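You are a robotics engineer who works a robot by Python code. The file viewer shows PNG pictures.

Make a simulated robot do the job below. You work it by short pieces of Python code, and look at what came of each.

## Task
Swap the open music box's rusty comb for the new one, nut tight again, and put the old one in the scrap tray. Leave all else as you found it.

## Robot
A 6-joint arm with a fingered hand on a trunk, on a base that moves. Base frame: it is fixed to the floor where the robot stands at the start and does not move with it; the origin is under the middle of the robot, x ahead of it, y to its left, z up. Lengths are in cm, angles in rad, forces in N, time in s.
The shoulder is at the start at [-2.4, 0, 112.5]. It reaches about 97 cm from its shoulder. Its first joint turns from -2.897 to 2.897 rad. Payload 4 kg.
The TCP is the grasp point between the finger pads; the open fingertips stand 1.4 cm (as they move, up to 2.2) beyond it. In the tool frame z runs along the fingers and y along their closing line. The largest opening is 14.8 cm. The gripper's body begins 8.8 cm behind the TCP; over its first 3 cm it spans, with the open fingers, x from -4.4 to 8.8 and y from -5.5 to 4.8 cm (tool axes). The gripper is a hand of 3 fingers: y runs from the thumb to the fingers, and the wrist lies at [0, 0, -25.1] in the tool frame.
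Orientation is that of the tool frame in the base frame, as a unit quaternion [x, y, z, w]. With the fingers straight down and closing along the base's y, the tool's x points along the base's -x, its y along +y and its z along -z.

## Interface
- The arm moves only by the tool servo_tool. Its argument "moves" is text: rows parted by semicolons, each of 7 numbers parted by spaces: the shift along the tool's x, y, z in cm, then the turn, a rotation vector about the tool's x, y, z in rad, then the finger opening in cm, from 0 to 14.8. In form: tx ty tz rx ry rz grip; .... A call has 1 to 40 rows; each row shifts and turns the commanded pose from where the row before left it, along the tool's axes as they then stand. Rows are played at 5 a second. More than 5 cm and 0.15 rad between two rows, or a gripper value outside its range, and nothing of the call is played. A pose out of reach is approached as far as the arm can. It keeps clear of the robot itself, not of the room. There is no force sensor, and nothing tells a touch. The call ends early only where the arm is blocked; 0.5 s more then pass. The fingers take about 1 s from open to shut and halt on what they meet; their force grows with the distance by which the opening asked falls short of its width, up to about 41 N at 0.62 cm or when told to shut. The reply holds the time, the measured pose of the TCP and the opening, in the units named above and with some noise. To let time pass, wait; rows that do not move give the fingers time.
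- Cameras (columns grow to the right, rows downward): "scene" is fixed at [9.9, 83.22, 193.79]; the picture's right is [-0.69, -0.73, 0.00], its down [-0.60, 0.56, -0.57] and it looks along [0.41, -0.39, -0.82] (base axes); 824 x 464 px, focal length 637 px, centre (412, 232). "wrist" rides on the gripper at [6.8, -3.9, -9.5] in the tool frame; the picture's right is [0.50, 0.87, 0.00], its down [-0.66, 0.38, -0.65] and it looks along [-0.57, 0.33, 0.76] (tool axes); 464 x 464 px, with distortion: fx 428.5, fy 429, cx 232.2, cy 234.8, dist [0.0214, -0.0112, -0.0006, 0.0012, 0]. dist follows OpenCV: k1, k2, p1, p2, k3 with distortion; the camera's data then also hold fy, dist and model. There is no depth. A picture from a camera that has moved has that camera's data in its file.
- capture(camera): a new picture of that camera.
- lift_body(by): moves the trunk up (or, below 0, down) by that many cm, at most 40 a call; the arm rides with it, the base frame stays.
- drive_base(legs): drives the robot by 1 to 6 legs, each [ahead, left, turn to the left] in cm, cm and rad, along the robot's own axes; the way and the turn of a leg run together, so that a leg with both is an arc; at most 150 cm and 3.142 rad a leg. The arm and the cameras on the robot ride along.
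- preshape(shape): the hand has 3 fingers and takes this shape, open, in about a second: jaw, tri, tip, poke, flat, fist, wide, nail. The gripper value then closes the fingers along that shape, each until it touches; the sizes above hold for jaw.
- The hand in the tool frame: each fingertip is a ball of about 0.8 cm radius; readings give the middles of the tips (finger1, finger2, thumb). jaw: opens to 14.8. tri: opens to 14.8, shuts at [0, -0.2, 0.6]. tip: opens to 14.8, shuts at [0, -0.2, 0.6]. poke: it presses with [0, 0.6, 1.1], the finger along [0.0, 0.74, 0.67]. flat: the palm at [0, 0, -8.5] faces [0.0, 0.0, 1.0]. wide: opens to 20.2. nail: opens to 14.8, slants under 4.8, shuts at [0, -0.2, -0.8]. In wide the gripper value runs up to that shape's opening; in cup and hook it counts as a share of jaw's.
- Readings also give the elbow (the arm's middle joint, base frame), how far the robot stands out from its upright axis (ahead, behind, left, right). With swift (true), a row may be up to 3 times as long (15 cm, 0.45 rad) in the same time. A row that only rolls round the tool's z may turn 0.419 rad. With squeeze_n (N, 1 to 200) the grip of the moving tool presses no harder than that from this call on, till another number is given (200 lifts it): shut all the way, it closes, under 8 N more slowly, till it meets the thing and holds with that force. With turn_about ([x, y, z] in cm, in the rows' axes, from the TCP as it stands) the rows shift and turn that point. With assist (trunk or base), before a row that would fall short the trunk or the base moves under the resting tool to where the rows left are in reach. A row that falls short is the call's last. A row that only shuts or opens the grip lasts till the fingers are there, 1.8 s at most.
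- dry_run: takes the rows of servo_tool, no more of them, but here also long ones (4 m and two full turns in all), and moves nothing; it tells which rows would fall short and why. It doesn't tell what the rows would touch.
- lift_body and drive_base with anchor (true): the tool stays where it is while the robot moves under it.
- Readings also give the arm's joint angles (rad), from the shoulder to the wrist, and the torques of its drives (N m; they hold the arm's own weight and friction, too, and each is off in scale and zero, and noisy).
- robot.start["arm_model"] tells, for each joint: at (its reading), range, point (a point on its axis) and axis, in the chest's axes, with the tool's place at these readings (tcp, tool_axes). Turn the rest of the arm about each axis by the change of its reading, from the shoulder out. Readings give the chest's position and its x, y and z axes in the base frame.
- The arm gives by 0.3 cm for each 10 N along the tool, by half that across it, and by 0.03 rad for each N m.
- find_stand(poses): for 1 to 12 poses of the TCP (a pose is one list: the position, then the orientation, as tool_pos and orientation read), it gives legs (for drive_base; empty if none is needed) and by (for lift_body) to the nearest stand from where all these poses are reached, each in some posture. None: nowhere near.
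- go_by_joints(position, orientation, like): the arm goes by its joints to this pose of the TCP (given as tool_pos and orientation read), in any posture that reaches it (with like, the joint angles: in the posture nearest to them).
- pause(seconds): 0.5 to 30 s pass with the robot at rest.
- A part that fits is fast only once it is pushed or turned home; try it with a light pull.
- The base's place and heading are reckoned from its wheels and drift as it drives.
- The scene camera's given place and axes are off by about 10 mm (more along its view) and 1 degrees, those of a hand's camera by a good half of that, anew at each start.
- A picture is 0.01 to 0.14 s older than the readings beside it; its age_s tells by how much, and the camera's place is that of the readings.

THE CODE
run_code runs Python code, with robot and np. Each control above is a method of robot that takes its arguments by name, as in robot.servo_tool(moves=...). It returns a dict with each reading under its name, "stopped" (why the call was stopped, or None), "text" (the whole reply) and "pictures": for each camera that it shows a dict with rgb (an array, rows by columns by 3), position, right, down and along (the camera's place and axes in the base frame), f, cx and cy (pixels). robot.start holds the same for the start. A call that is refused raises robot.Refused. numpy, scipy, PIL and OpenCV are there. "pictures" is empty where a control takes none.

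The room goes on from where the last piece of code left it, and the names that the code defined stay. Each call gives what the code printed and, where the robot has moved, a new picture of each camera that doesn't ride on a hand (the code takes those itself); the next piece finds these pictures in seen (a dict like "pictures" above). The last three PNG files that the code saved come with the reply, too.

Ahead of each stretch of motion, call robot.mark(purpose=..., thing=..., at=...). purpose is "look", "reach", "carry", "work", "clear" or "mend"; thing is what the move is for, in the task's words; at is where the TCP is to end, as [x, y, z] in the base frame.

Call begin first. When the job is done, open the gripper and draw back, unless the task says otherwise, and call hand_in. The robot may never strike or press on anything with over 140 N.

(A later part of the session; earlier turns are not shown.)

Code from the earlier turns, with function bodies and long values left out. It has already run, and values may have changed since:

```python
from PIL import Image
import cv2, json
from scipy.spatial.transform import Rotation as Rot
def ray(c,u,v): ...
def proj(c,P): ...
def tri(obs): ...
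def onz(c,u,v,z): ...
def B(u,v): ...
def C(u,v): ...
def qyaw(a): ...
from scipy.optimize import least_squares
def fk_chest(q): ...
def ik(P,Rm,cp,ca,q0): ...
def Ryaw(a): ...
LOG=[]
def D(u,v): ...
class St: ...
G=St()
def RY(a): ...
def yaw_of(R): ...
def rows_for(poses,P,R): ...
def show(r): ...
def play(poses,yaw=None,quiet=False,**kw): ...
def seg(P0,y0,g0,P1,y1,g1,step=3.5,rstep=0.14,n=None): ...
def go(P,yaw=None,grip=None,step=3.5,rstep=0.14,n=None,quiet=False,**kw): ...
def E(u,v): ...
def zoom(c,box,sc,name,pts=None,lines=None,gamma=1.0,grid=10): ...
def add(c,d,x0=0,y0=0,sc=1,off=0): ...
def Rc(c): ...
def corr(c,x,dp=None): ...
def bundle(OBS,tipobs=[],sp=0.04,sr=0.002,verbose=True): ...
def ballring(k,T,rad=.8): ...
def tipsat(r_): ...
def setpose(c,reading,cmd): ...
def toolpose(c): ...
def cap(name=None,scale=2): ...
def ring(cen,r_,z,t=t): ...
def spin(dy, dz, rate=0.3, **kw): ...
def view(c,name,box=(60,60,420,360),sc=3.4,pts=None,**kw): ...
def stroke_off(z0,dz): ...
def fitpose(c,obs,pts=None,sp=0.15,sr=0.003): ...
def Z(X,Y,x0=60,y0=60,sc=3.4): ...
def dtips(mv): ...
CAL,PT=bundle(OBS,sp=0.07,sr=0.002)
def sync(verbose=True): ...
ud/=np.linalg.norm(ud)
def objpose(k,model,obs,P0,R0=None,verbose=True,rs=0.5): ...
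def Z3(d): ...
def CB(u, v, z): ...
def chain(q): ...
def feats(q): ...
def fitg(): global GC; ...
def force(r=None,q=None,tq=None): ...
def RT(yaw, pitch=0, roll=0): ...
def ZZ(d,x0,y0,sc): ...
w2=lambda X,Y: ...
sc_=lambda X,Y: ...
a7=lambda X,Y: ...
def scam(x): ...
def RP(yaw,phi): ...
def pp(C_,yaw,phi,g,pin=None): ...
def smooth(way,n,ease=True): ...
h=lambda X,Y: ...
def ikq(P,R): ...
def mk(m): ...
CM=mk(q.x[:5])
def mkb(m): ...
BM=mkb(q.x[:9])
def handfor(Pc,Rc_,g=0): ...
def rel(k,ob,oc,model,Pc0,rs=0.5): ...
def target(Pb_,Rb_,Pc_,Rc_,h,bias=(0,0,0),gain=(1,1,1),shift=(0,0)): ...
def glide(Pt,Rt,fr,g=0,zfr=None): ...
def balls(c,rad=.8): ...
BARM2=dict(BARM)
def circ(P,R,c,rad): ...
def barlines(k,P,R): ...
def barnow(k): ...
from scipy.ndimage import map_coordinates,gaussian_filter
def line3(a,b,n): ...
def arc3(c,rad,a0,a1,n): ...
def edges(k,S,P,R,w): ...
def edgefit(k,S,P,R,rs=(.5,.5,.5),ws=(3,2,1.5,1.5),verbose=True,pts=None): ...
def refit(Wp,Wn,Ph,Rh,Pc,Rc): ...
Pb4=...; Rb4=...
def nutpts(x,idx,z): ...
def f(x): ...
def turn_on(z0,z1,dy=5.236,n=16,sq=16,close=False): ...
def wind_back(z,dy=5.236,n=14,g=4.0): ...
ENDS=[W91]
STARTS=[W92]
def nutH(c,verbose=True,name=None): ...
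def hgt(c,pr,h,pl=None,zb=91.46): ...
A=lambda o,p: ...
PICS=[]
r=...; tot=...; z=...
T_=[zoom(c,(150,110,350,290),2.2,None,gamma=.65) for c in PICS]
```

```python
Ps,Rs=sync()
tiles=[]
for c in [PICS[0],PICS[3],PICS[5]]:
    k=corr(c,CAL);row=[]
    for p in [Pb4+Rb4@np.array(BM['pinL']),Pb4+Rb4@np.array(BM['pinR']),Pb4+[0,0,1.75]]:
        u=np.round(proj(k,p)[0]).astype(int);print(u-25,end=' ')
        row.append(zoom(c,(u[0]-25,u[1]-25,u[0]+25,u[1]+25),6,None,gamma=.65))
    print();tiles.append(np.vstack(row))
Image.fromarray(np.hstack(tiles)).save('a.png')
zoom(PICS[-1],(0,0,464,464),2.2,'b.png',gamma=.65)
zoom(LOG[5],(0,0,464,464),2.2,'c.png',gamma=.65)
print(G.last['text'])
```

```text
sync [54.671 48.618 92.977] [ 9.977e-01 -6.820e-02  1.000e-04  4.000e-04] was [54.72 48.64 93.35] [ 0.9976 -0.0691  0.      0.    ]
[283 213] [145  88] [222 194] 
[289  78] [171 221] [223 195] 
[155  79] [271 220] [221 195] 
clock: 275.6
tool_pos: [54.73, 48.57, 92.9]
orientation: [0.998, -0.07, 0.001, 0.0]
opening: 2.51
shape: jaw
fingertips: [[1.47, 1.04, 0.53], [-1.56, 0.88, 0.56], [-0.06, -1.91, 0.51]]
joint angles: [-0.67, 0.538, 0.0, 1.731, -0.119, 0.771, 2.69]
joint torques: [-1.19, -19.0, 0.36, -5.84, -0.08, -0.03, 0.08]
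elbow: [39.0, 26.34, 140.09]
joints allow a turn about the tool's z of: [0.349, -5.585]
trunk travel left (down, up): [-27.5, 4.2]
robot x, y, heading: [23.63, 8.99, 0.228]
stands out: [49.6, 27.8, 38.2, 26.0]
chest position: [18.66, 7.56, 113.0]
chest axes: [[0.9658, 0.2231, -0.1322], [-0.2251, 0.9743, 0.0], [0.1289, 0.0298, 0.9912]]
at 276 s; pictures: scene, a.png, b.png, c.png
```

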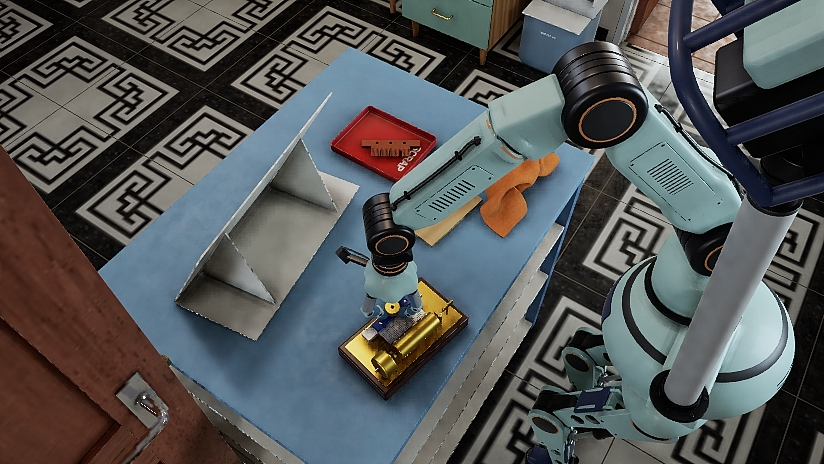

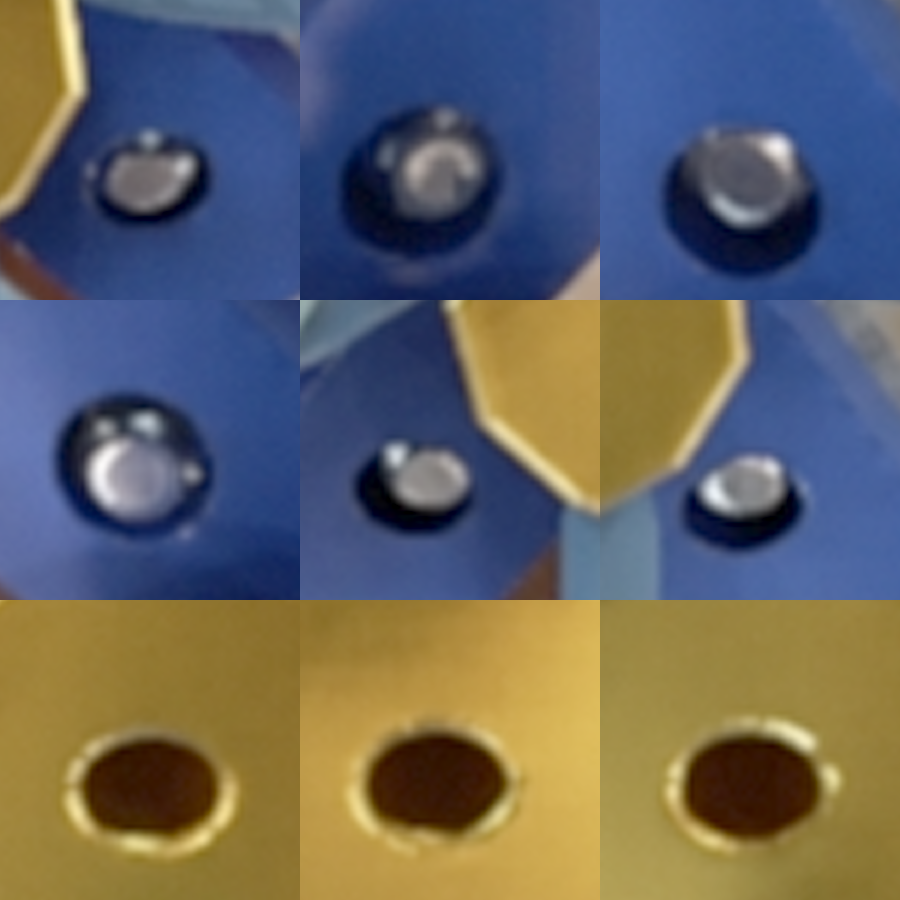

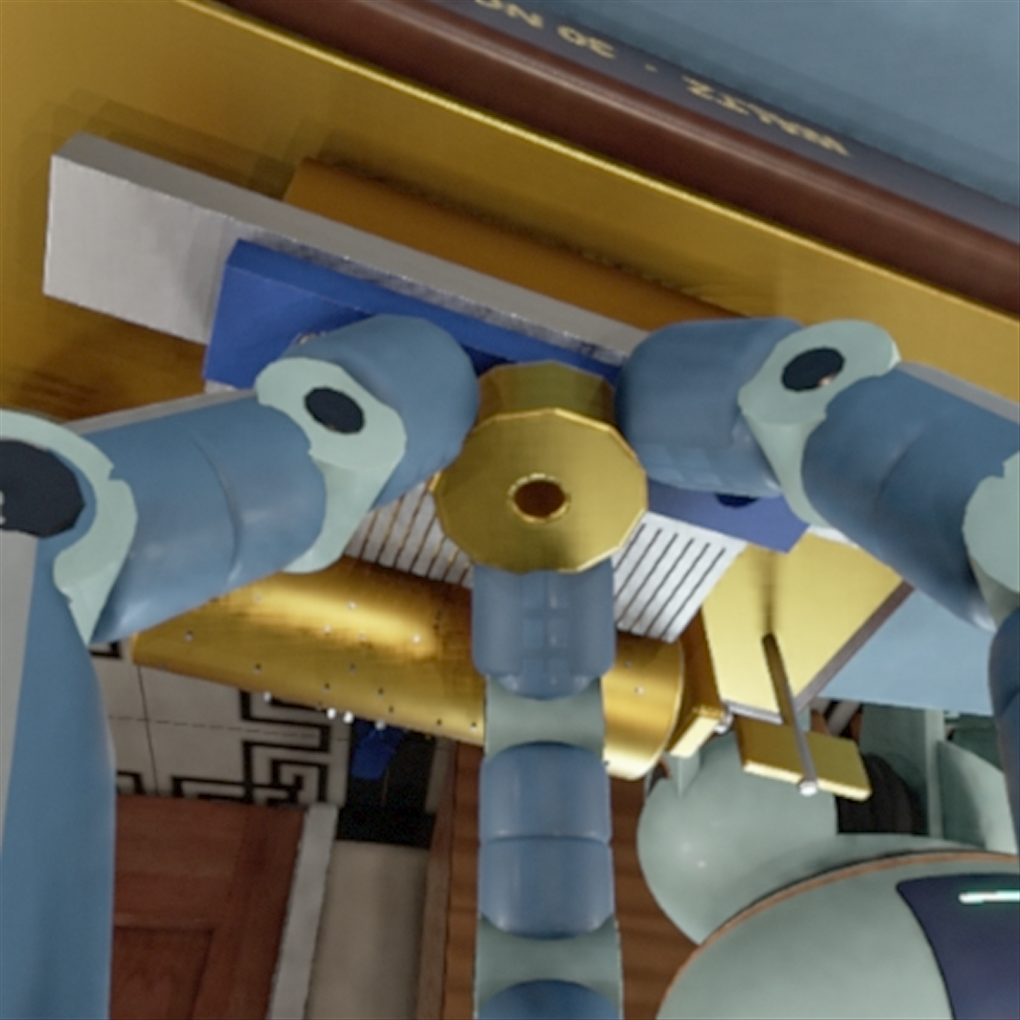

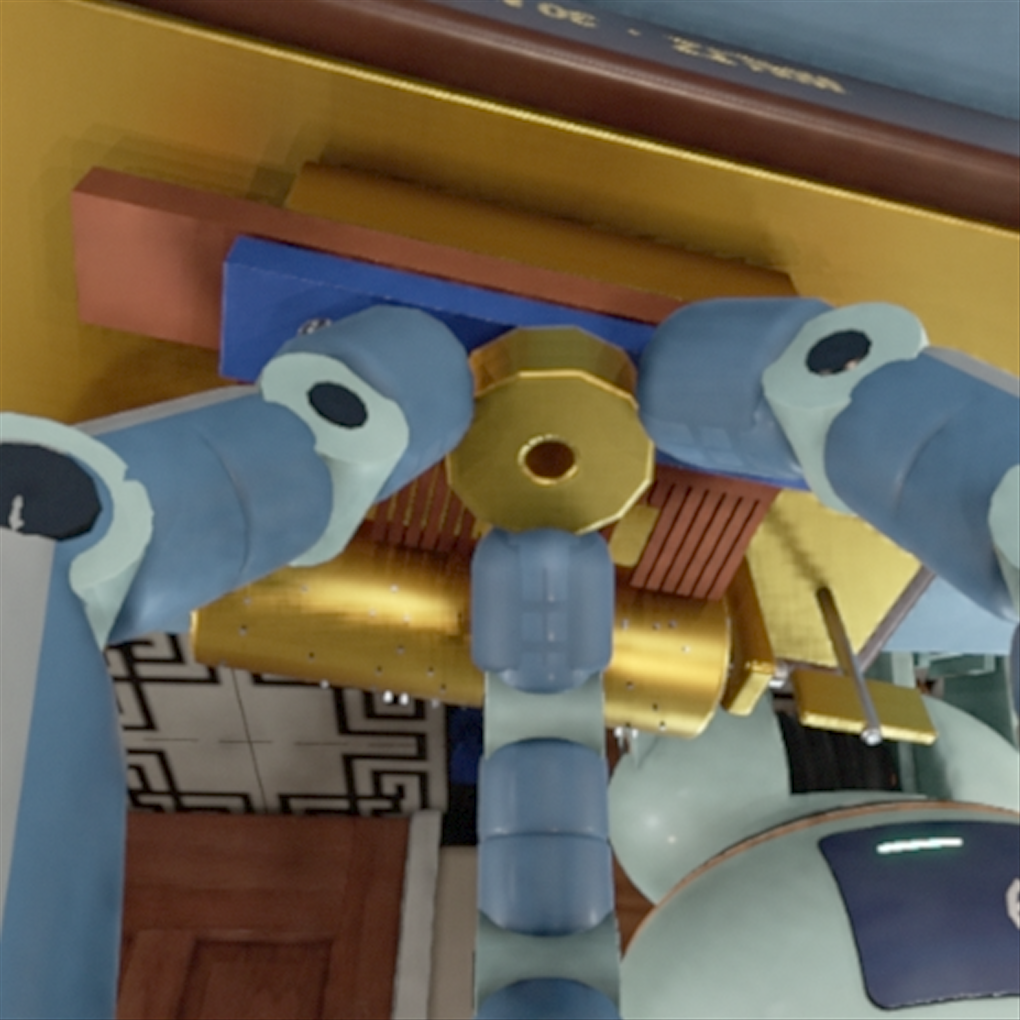

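```python
G.P,G.R=Ps,Rs;G.yaw=-3.278
print(yaw_of(Rs)-2*np.pi)
for c in PICS: c['_d']=np.zeros(3)
print(hgt(PICS[0],A((145,88),(135,176)),A((222,194),(152,187)),A((283,213),(140,182))))
print(hgt(PICS[3],A((171,221),(130,180)),A((223,195),(136,183)),A((289,78),(135,180))))
print(hgt(PICS[5],A((271,220),(146,184)),A((221,195),(152,186)),A((155,79),(143,180))))
print(hgt(PICS[5],A((271,220),(146,184)),A((221,195),(152,186))))
# same measure, tight state before the job vs now, from the bar's corners
def hbar(c,obs,h,P0):
    k=corr(c,CAL);P,R=objpose(k,BARM2,obs,P0,rs=np.array([.002,.002,.05]))
    s=least_squares(lambda x:proj(k,P+R@[0,x[1],x[0]])[0]-h,[1.7,0]);return P.round(2),s.x.round(3)
Image.fromarray(np.hstack([zoom(c,(10,50,400,290),2.6,None,gamma=.65) for c in (PICS[-1],LOG[5])])).save('a.png')
```

```text
-3.278085859092686
(array([54.616, 48.79 ,  1.777, 91.385]), np.float64(3.8))
(array([54.608, 48.495,  1.712, 91.349]), np.float64(1.6))
(array([54.443, 48.524,  1.737, 91.436]), np.float64(1.5))
(array([54.43 , 48.49 ,  1.735, 91.396]), np.float64(0.9))
at 276 s; pictures: none, as the robot has not moved
```

```python
SX=np.array([54.68,48.63])
r=wind_back(93.28,dy=5.498,n=14)
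STARTS.append(cap())
def ecc(a,b,box):
    x0,y0,x1,y1=box
    g=lambda c:cv2.cvtColor(c['rgb'].astype(np.uint8),cv2.COLOR_RGB2GRAY).astype(np.float32)
    up=lambda im:cv2.resize(im,None,fx=8,fy=8,interpolation=cv2.INTER_CUBIC)
    T=up(g(a)[y0:y1,x0:x1]);m=18;S=up(g(b)[y0-m:y1+m,x0-m:x1+m])
    R_=cv2.matchTemplate(S,T,cv2.TM_CCOEFF_NORMED);_,v,_,l=cv2.minMaxLoc(R_)
    return np.array(l)/8-m,v
ref=STARTS[3]
zoom(ref,(120,90,360,300),4,'b.png',gamma=.65)
for c in STARTS:
    dn,v1=ecc(ref,c,(230,212,264,240));dp,v2=ecc(ref,c,(152,212,174,232));dc,v3=ecc(ref,c,(172,275,200,296))
    k=corr(c,CAL)
    h=np.array([246.8,226.5])+dn;pl=np.array([157.5,218.5])+dp
    def f(x):
        O=np.array([x[0],x[1],91.5])
        return np.r_[proj(k,O+ud*3.18-[0,0,.056])[0]-pl,proj(k,O+[0,0,x[2]])[0]-h]
    s=least_squares(f,[54.6,48.7,2]);print(dn,dp,dc,np.round([v1,v2,v3],2),s.x.round(3),k['P'].round(2))
Image.fromarray(np.hstack([zoom(c,(120,90,360,300),3,None,gamma=.65) for c in STARTS[-2:]])).save('a.png')
```

```text
t 280.0 pos [54.57, 48.69, 93.26] cmd [54.68 48.63 93.28] q [0.896, -0.445, -0.001, -0.001] yaw 2.220/2.220 open 3.91 stopped None
  tips [[2.42, 1.4, 0.62], [-2.44, 1.46, 0.59], [0.03, -2.81, 0.59]] j [-0.672, 0.534, 0.0, 1.73, -0.115, 0.777, -2.812] tq [-0.66, -18.06, 0.23, -6.38, -0.12, 0.1, 0.03]
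[ 0.5   -6.875] [ 2.125 -9.5  ] [ 2.125 -9.125] [0.98 0.84 0.99] [54.693 48.694  2.1  ] [54.6  48.69 93.51]
[-0.875 -4.75 ] [ 0.875 -6.625] [ 0.375 -6.125] [0.96 0.92 1.  ] [54.664 48.679  2.052] [54.61 48.62 93.44]
[-0.75 -2.5 ] [ 0.    -2.875] [ 0.625 -2.875] [0.97 0.95 0.99] [54.644 48.64   1.956] [54.61 48.57 93.26]
[0. 0.] [0. 0.] [0. 0.] [1. 1. 1.] [54.697 48.681  1.906] [54.69 48.62 93.13]
[-0.5  -3.25] [-0.375 -0.75 ] [-0.125 -0.375] [0.95 0.98 1.  ] [54.536 48.715  1.831] [54.56 48.62 93.25]
[  3.25 -10.  ] [ 3.5   -5.375] [ 3.125 -4.75 ] [0.98 0.94 0.99] [54.693 48.603  1.747] [54.57 48.7  93.21]
at 280 s; pictures: scene, b.png, a.png
```

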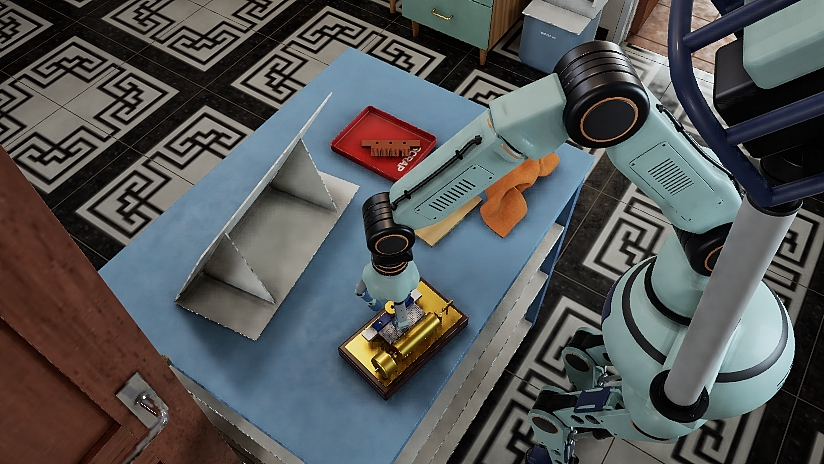

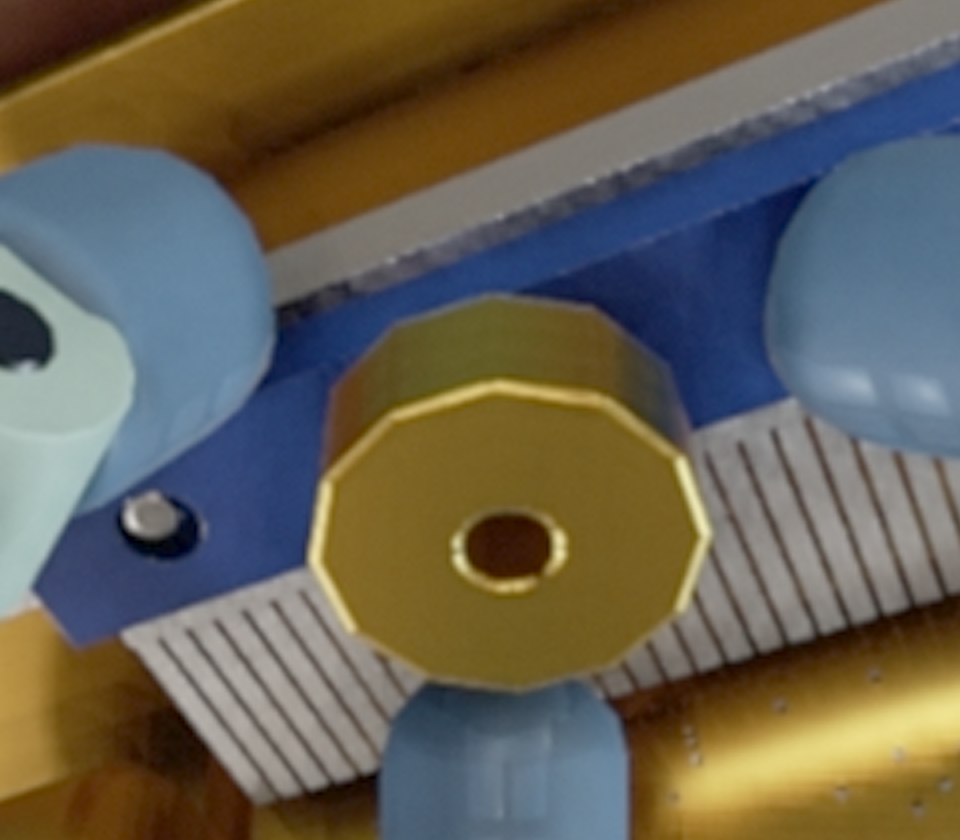

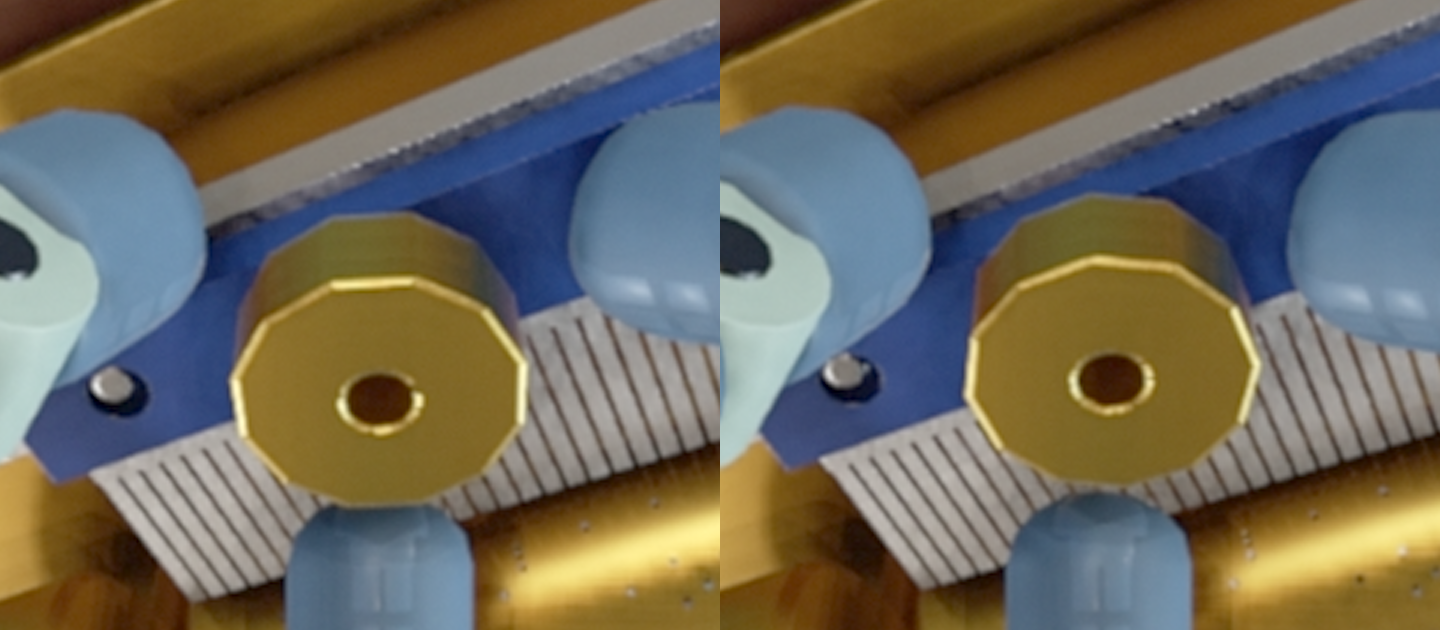

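```python
from scipy.optimize import minimize
def nutphase(c):
    k=corr(c,CAL);img=gaussian_filter(np.sqrt(c['rgb'].astype(float)+5),(.7,.7,0))
    gm=np.sqrt(sum(np.gradient(img[...,i],axis=0)**2+np.gradient(img[...,i],axis=1)**2 for i in range(3)))
    # bore centre
    sub=c['rgb'][190:250,220:275].astype(float);m_=(sub[...,1]<0.45*np.median(sub[...,1]))
    yy,xx=np.nonzero(m_);h=np.array([xx.mean()+220,yy.mean()+190])
    s_=np.linspace(.05,.95,8)[:,None]
    def score(x):
        C_=least_squares(lambda p:proj(k,k['P']+k['Rt']@[p[0],p[1],x[1]])[0]-(h+x[2:4]),[0,0]).x if False else None
        d=ray_(h+x[2:4]);o=k['Rt'].T@(k['position']-k['P']);dd=k['Rt'].T@d;C_=o+dd*(x[1]-o[2])/dd[2]
        a=x[0]+np.arange(13)*np.pi/6;V=np.c_[np.cos(a),np.sin(a),0*a]*1.39
        E=np.vstack([V[i]*(1-s_)+V[i+1]*s_ for i in range(12)])
        near=E[(E[:,:2]@np.array([.87,-.5]))>1.15]+[0,0,1.066]
        p=proj(k,k['P']+(np.vstack([E,near])+C_)@k['Rt'].T)
        return -np.minimum(map_coordinates(gm,[p[:,1],p[:,0]],order=1),1.5).mean()
    def ray_(uv):
        K=np.array([[k['f'],0,k['cx']],[0,k['fy'],k['cy']],[0,0,1.]]);n=cv2.undistortPoints(np.array([[uv]],float),K,np.array(k['dist'],float))[0,0]
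        return k['right']*n[0]+k['down']*n[1]+k['along']
    cand=sorted([(score(np.array([a,z,0,0])),a,z) for a in np.radians(np.arange(0,30,3)) for z in (-.4,-.2,0,.2,.4)])[:2]
    best=min([minimize(score,[a,z,0,0],method='Nelder-Mead',options=dict(initial_simplex=np.array([a,z,0,0])+np.vstack([np.zeros(4),np.diag([.05,.1,.7,.7])]),maxfev=150)) for _,a,z in cand],key=lambda s:s.fun)
    return np.degrees(best.x[0])%30,best.x[1],best.fun
print([np.round(nutphase(c),2) for c in PICS])
```

```text
[array([ 6.2 , -0.23, -1.39]), array([ 5.22, -0.16, -1.39]), array([ 8.35, -0.18, -1.37]), array([ 8.09, -0.19, -1.4 ]), array([ 4.14, -0.18, -1.24]), array([11.3 , -0.15, -1.32]), array([ 8.07, -0.24, -1.3 ])]
at 280 s; pictures: none, as the robot has not moved
```

```python
robot.mark(purpose='work',thing='nut',at=[54.68,48.63,93.25])
PICS2=[];z=93.27;tot=0;ph0=nutphase(STARTS[-1])[0];print('phase',ph0)
first=True
while tot<5.4:
    r=turn_on(z,z-.005,dy=.78,n=2,close=first);first=False;z-=.005;tot+=.78;PICS2.append(cap())
    ph=nutphase(PICS2[-1]);dph=(ph[0]-ph0+15)%30-15;ph0=ph[0];print('   turned %.2f phase %.1f d %.1f'%(tot,ph[0],dph))
    if r['stopped'] or r['joint torques'][6]>.19 or r['joint torques'][6]<-.1 or abs(dph)>9.5: break
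T_=[zoom(c,(150,110,350,290),2.2,None,gamma=.65) for c in [STARTS[-1]]+PICS2]
while len(T_)%4: T_.append(T_[0]*0)
Image.fromarray(np.vstack([np.hstack(T_[i:i+4]) for i in range(0,len(T_),4)])).save('a.png')
```

```text
phase 22.536945130999698
t 282.6 pos [54.73, 48.59, 93.12] cmd [54.68 48.63 93.26] q [-0.661, 0.75, -0.001, 0.002] yaw 1.445/1.440 open 2.07 stopped None
  tips [[1.63, 0.98, 0.53], [-1.6, 0.92, 0.57], [-0.03, -1.79, 0.52]] j [-0.672, 0.534, 0.0, 1.73, -0.12, 0.773, -2.035] tq [-2.44, -19.77, 0.15, -7.12, 0.31, -0.1, 0.09]
(array([ 2. , -1.9, -3.1]), array([-1.43, -1.57, -0.91,  0.52, -0.13,  0.04]))
   turned 0.78 phase 22.2 d -0.4
t 283.5 pos [54.68, 48.54, 93.12] cmd [54.68 48.63 93.26] q [-0.325, 0.946, 0.001, 0.0] yaw 0.662/0.660 open 2.03 stopped None
  tips [[1.63, 0.98, 0.53], [-1.6, 0.92, 0.51], [-0.03, -1.79, 0.52]] j [-0.67, 0.534, 0.0, 1.73, -0.115, 0.777, -1.257] tq [-3.06, -19.9, 0.35, -7.81, 0.52, -0.25, 0.11]
(array([ 2.4, -3.2, -3.9]), array([-2.05, -1.7 , -1.6 ,  0.73, -0.28,  0.06]))
   turned 1.56 phase 22.2 d 0.1
t 284.3 pos [54.57, 48.65, 93.18] cmd [54.68 48.63 93.26] q [0.058, 0.998, 0.0, -0.001] yaw -0.116/-0.120 open 2.0 stopped None
  tips [[1.77, 0.55, 0.55], [-1.48, 1.07, 0.52], [-0.03, -1.83, 0.62]] j [-0.674, 0.534, 0.0, 1.728, -0.12, 0.78, -0.473] tq [-2.37, -19.95, 0.22, -7.49, 0.57, -0.23, 0.22]
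(array([ 2.3, -2.8, -3.5]), array([-1.36, -1.75, -1.27,  0.78, -0.26,  0.17]))
   turned 2.34 phase 14.2 d -8.0
at 284 s; pictures: scene, a.png
```

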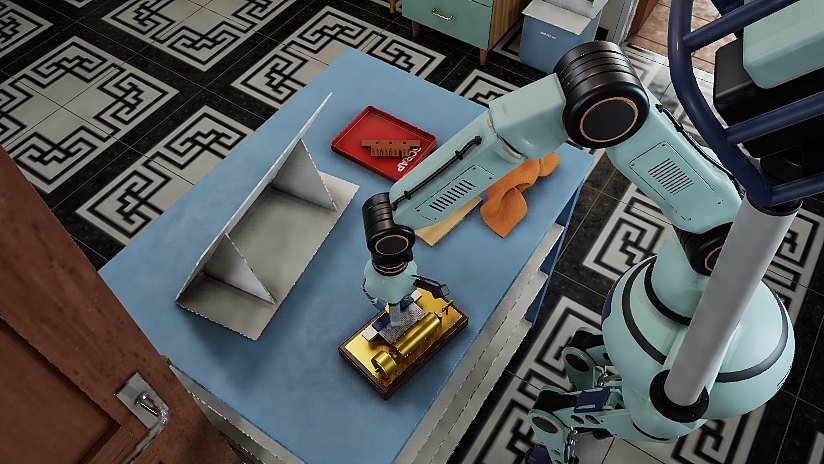

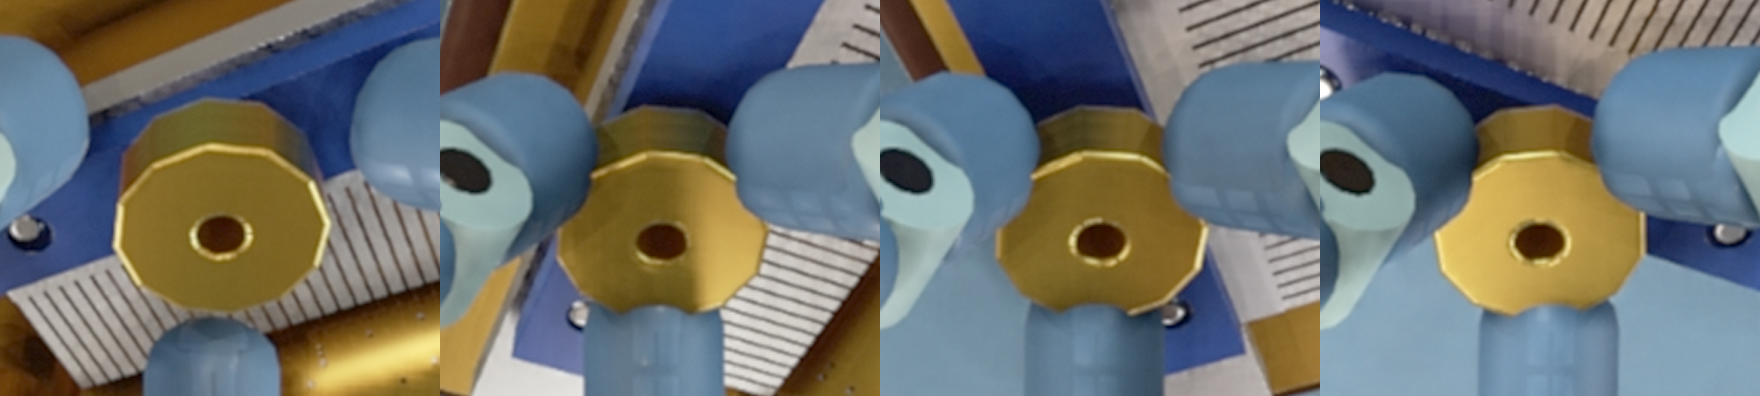

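```python
def boxyaw(c):
    k=corr(c,CAL)
    S=line3([-4.3,.875,0],[4.3,.875,0],40)+line3([-4.3,-.875,0],[4.3,-.875,0],40)
    return k
S0=robot.capture(camera='scene')['pictures']['scene']
def report(c,r):
    ph=nutphase(c)[0];k=corr(c,CAL);y=yaw_of(Rot.from_matrix(k['Rt']))
    ang=[np.degrees(np.arctan2(t_[1],t_[0]))%360 for t_ in r['fingertips']]
    print('   yaw %.1f phase %.1f nut cw angle mod 30: %.1f  finger lag'%(np.degrees(y),ph,(ph-np.degrees(y))%30),np.round(np.array(ang)-[30,150,270],1),'tq7',r['joint torques'][6])
report(PICS2[-1],G.last)
PICS3=[PICS2[-1]]
for i in range(2):
    r=turn_on(z,z,dy=.2,n=2,sq=30,close=(i==0));PICS3.append(cap());report(PICS3[-1],r)
    if r['stopped'] or r['joint torques'][6]>.6: break
Image.fromarray(np.hstack([zoom(c,(110,70,390,330),2.2,None,gamma=.65,pts=proj(corr(c,CAL),[Pb4+Rb4@np.array(BM[n]) for n in ('pinL','pinR')]+[Pb4+Rb4@(np.array(CM[n])-[0,0,.82]) for n in ('tL','tR','iL','iR')])) for c in PICS3])).save('a.png')
S1=robot.capture(camera='scene')['pictures']['scene']
Image.fromarray(np.hstack([zoom(s_,(325,265,485,410),5,None,gamma=.7) for s_ in (S0,S1)])).save('b.png')
print([ecc(S0,S1,b)[0] for b in [(370,378,400,402),(448,305,472,335),(335,338,358,362)]])
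```

```text
yaw -6.6 phase 14.2 nut cw angle mod 30: 20.8  finger lag [-12.7  -5.9  -0.9] tq7 0.22
t 285.3 pos [54.52, 48.63, 93.13] cmd [54.68 48.63 93.26] q [0.157, 0.988, -0.001, 0.001] yaw -0.315/-0.320 open 2.03 stopped None
  tips [[1.73, 0.59, 0.56], [-1.48, 1.07, 0.52], [-0.03, -1.83, 0.62]] j [-0.674, 0.534, 0.0, 1.731, -0.122, 0.775, -0.272] tq [-1.32, -20.73, 0.0, -8.64, -0.09, -0.81, 0.38]
(array([-1.5, -2.9, -3.6]), array([-0.31, -2.53, -2.43,  0.12, -0.84,  0.33]))
   yaw -18.0 phase 11.7 nut cw angle mod 30: 29.8  finger lag [-11.2  -5.9  -0.9] tq7 0.38
t 286.1 pos [54.48, 48.55, 93.09] cmd [54.68 48.63 93.26] q [0.251, 0.968, -0.003, 0.0] yaw -0.507/-0.520 open 2.03 stopped None
  tips [[1.73, 0.59, 0.56], [-1.48, 1.07, 0.52], [-0.03, -1.83, 0.62]] j [-0.674, 0.538, 0.0, 1.726, -0.12, 0.784, -0.079] tq [-1.13, -21.69, 0.2, -8.75, 0.08, -0.75, 0.41]
(array([-1. , -2.8, -5. ]), array([-0.12, -3.44, -2.54,  0.29, -0.78,  0.36]))
   yaw -29.2 phase 14.2 nut cw angle mod 30: 13.4  finger lag [-11.2  -5.9  -0.9] tq7 0.41
[array([0., 0.]), array([0., 0.]), array([0., 0.])]
at 286 s; pictures: scene, a.png, b.png
```

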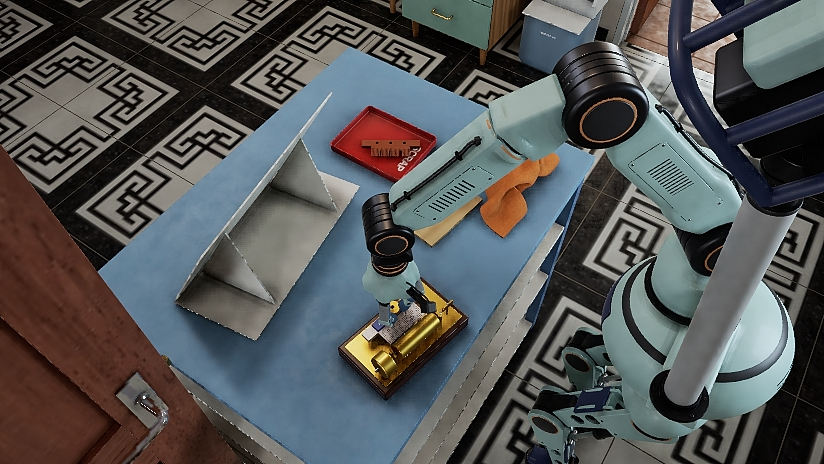

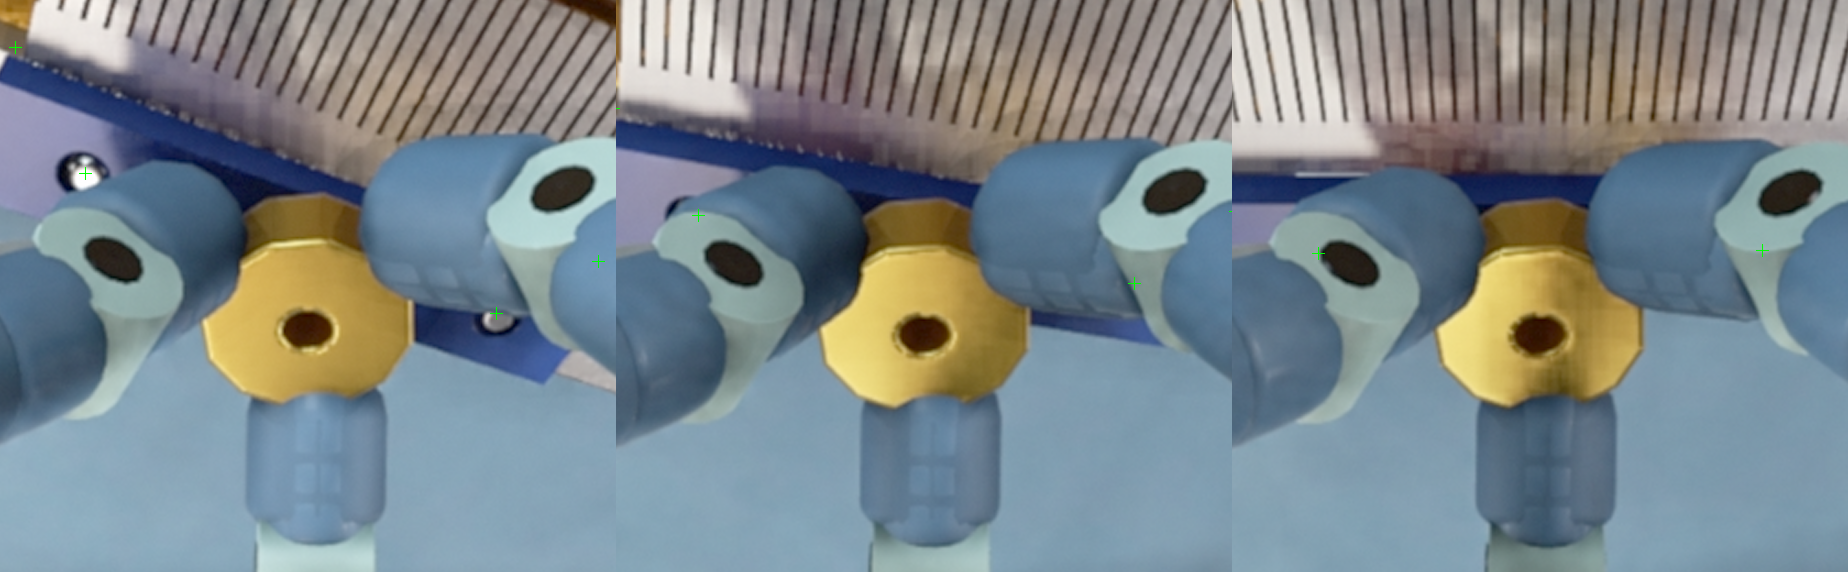

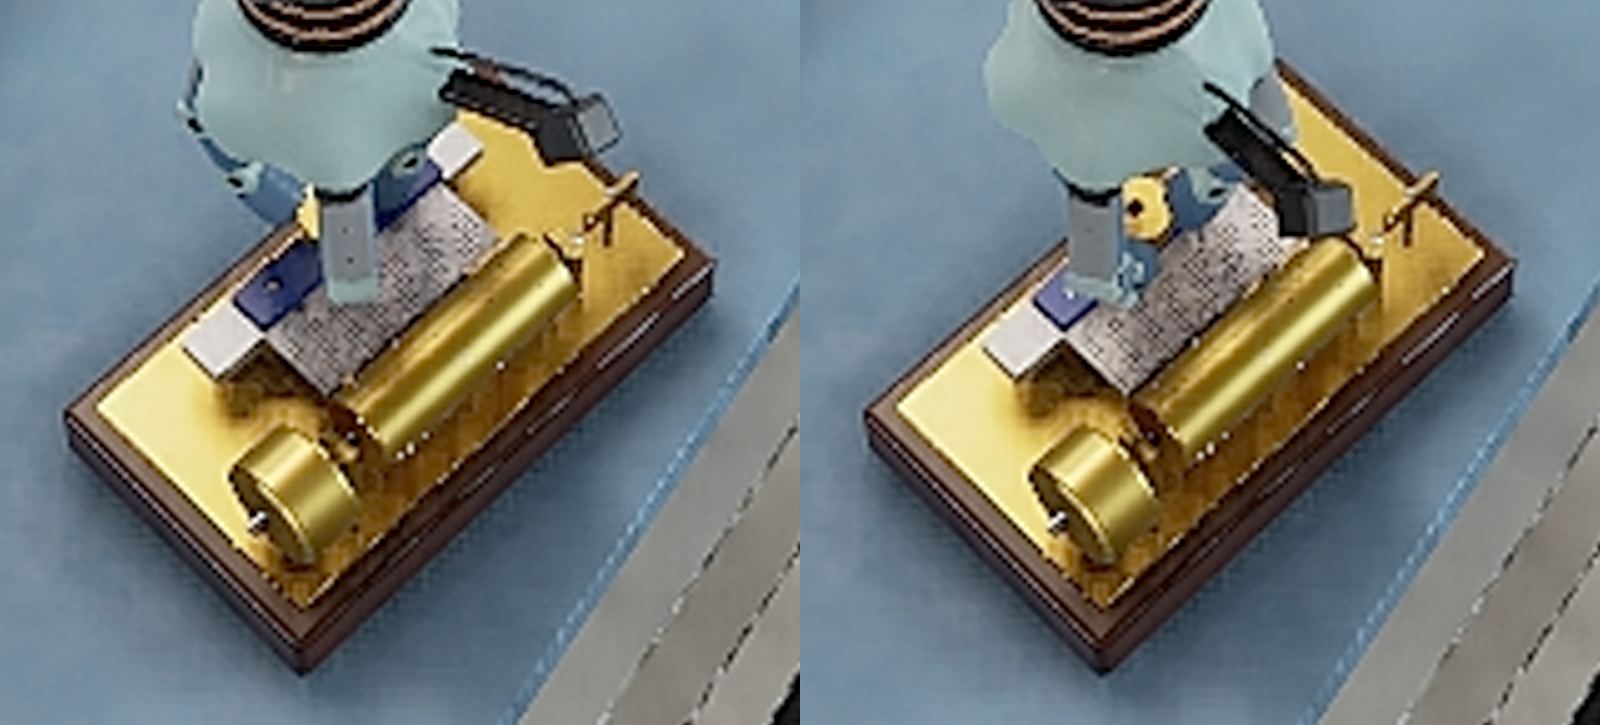

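```python
for i in (4,5):
    ph=nutphase(LOG[i])[0];y=yaw_of(Rot.from_matrix(corr(LOG[i],CAL)['Rt']));print('as found',(ph-np.degrees(y))%30)
BX=[(370,378,400,402),(448,305,472,335),(335,338,358,362)]
def tight_step(dy,sq=30,close=False):
    r=turn_on(z,z,dy=dy,n=2,sq=sq,close=close);PICS3.append(cap());report(PICS3[-1],r)
    S1=robot.capture(camera='scene')['pictures']['scene'];m=[ecc(S0,S1,b)[0] for b in BX];print('   box shift px',m)
    return r,np.abs(m).max()
for i in range(2):
    r,m=tight_step(.18)
    if r['stopped'] or r['joint torques'][6]>.75 or m>.4: break
Image.fromarray(np.hstack([zoom(c,(110,70,390,330),2.2,None,gamma=.65) for c in PICS3[-3:]])).save('a.png')
```

```text
as found 20.399017235391426
as found 3.265976368575707
t 287.0 pos [54.6, 48.71, 93.16] cmd [54.68 48.63 93.26] q [0.339, 0.941, -0.003, 0.001] yaw -0.692/-0.700 open 2.04 stopped None
  tips [[0.74, 1.7, 0.31], [-1.35, 0.97, 0.49], [-0.03, -1.83, 0.62]] j [-0.672, 0.538, 0.0, 1.724, -0.119, 0.784, 0.101] tq [-0.85, -20.45, 0.22, -7.9, 0.19, -0.16, 0.45]
(array([ 0.3, -1.3, -4.4]), array([ 0.16, -2.19, -1.68,  0.4 , -0.19,  0.4 ]))
   yaw -39.6 phase 7.4 nut cw angle mod 30: 17.0  finger lag [36.5 -5.7 -0.9] tq7 0.45
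   box shift px [array([0., 0.]), array([0., 0.]), array([0., 0.])]
t 287.9 pos [54.67, 48.47, 93.82] cmd [54.68 48.63 93.26] q [0.426, 0.905, -0.001, 0.003] yaw -0.880/-0.880 open 0.0 stopped None
  tips [[-0.96, 0.66, -0.02], [-1.34, -0.55, 0.66], [-0.01, -0.07, 0.37]] j [-0.674, 0.525, 0.0, 1.724, -0.12, 0.792, 0.293] tq [-1.92, -11.3, 0.01, -3.63, 0.3, -0.8, 0.09]
(array([ 0.4, -4.1, 14.3]), array([-0.91,  6.83,  2.65,  0.51, -0.83,  0.04]))
   yaw -50.4 phase 3.8 nut cw angle mod 30: 24.3  finger lag [115.5  52.3  -8.1] tq7 0.09
   box shift px [array([-4.875,  1.875]), array([-7.25 , -0.625]), array([-6.125,  2.75 ])]
at 288 s; pictures: scene, a.png
```

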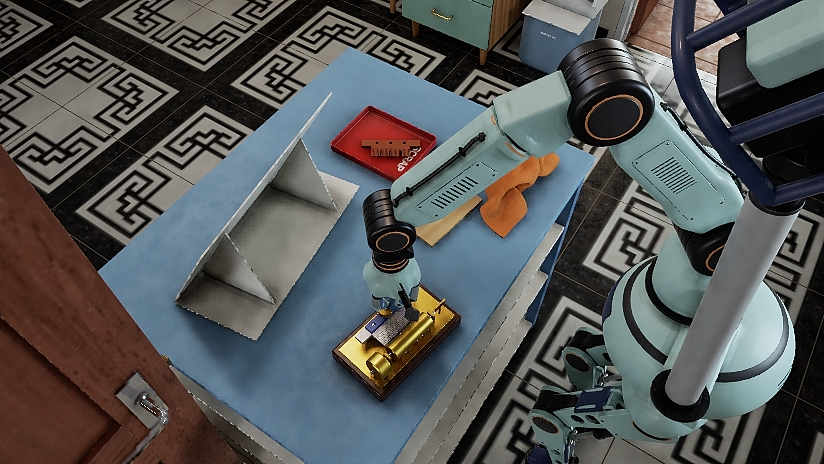

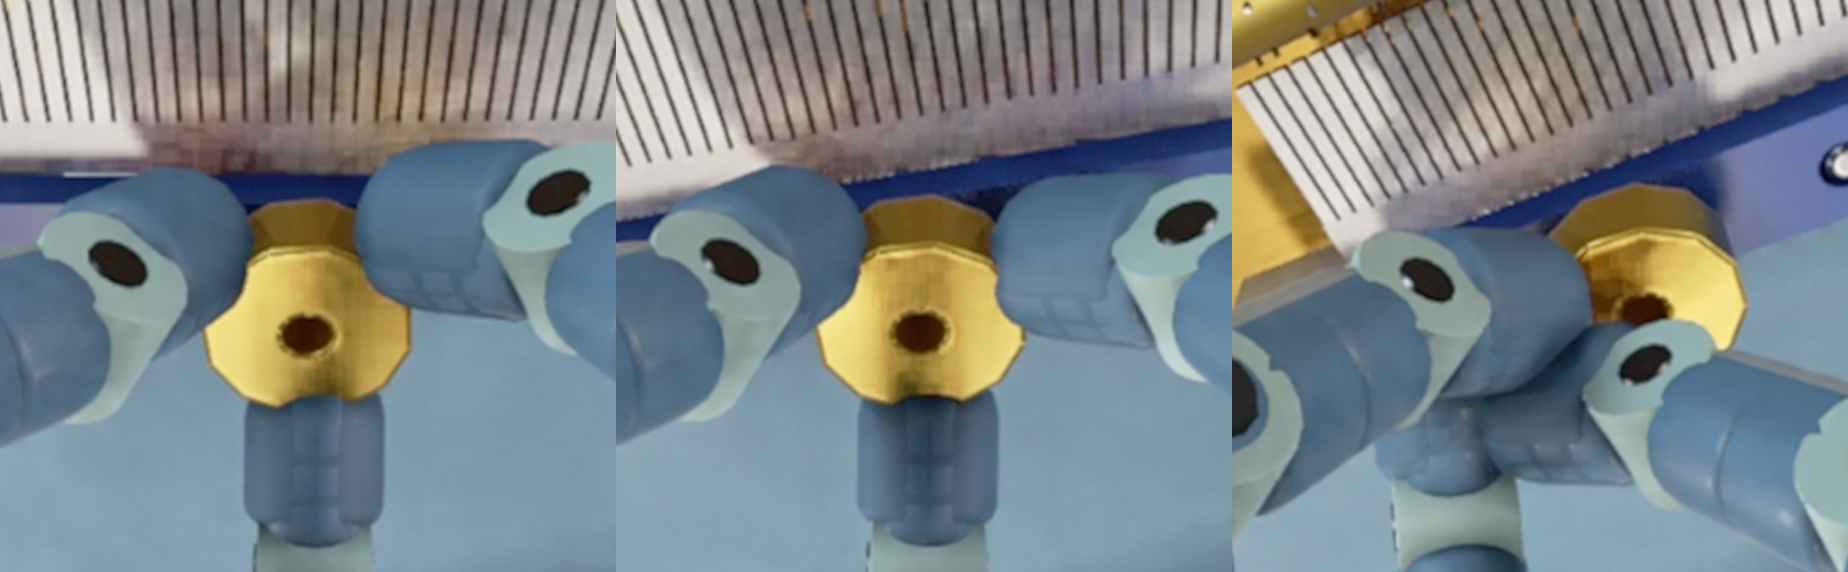

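```python
Ps,Rs=sync();G.P,G.R=Ps,Rs;G.yaw=yaw_of(Rs)
robot.mark(purpose='mend',thing='nut',at=[54.7,48.6,95.6])
P0=G.P.copy();Ry=RY(G.yaw)
ps=[(np.array([P0[0],P0[1],z_]),Ry,g) for z_,g in ((94.0,0),(94.7,0),(95.3,1.5),(95.6,3.5),(95.6,5.0))]
r=play(ps,G.yaw,squeeze_n=16);print(force(r))
W100=cap('a.png')
S2=robot.capture(camera='scene')['pictures']['scene']
Image.fromarray(np.hstack([zoom(s_,(320,265,485,410),5,None,gamma=.7) for s_ in (S0,S2)])).save('b.png')
```

```text
sync [54.566 48.729 93.603] [0.4263 0.9046 0.     0.    ] was [54.68  48.63  93.255] [0.4259 0.9048 0.     0.    ]
t 290.8 pos [54.74, 48.61, 95.22] cmd [54.57 48.73 95.6 ] q [0.425, 0.905, -0.002, 0.001] yaw -0.878/-0.881 open 4.97 stopped None
  tips [[2.87, 1.56, 0.63], [-2.77, 1.65, 0.6], [-0.01, -3.33, 0.55]] j [-0.677, 0.506, 0.0, 1.712, -0.117, 0.827, 0.286] tq [-1.0, -18.16, 0.29, -6.35, -0.19, 0.01, 0.08]
(array([ 0.1, -0. , -0.1]), array([ 0.01, -0.19,  0.07,  0.02, -0.02,  0.03]))
at 291 s; pictures: scene, a.png, b.png
```

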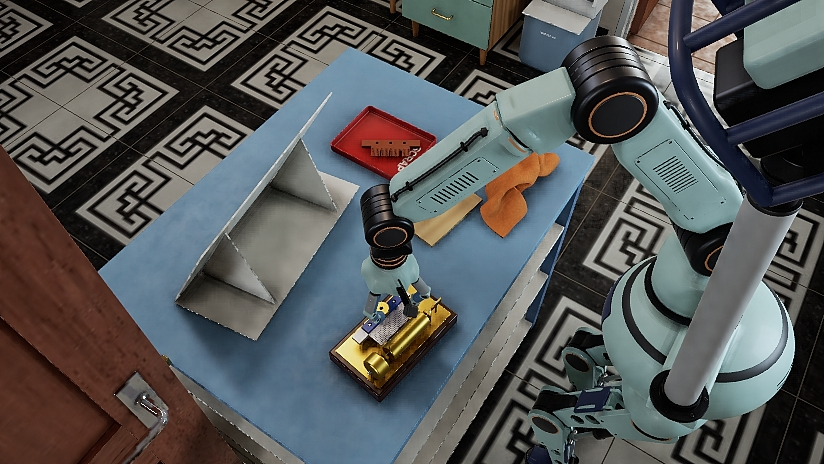

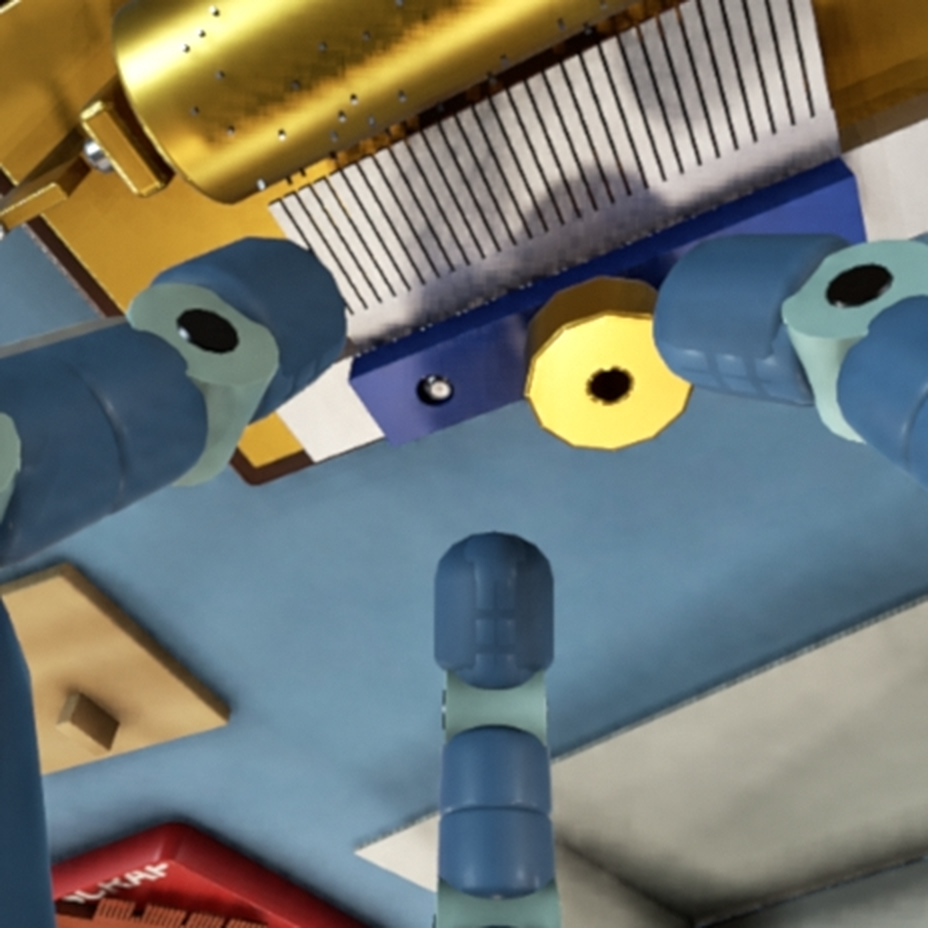

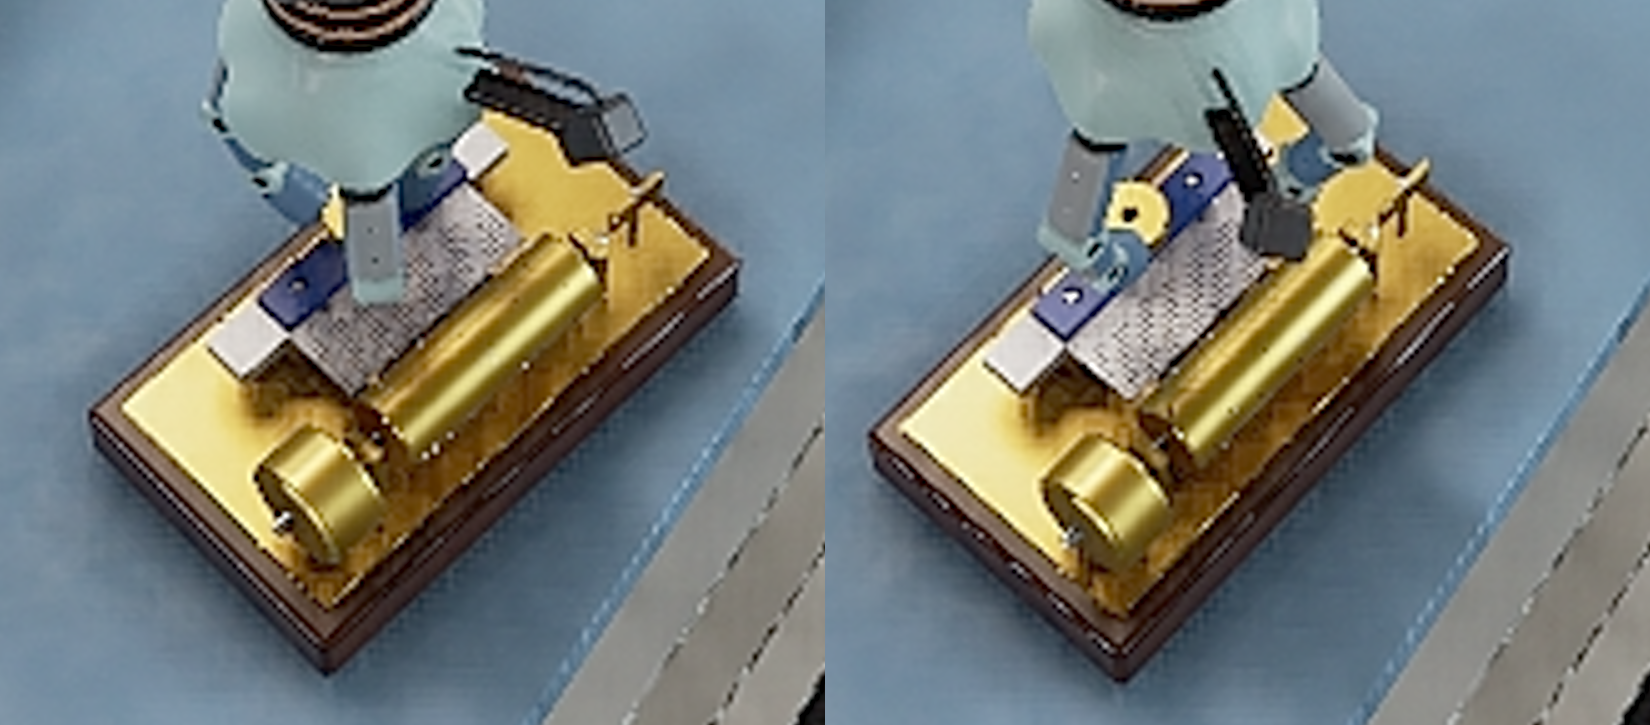

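```python
W101=cap();k=corr(W101,CAL)
zoom(W101,(160,60,464,250),3.6,'a.png',gamma=.8)
zoom(LOG[4],(170,120,330,280),6,'b.png',gamma=.7)
Image.fromarray(np.hstack([zoom(c,(180,140,320,280),4.5,None,gamma=1.0) for c in PICS3[1:4]])).save('c.png')
print(k['P'],yaw_of(Rot.from_matrix(k['Rt'])))
```

```text
[54.68341417 48.63162144 95.33296524] -0.8782520929613451
at 291 s; pictures: a.png, b.png, c.png
```

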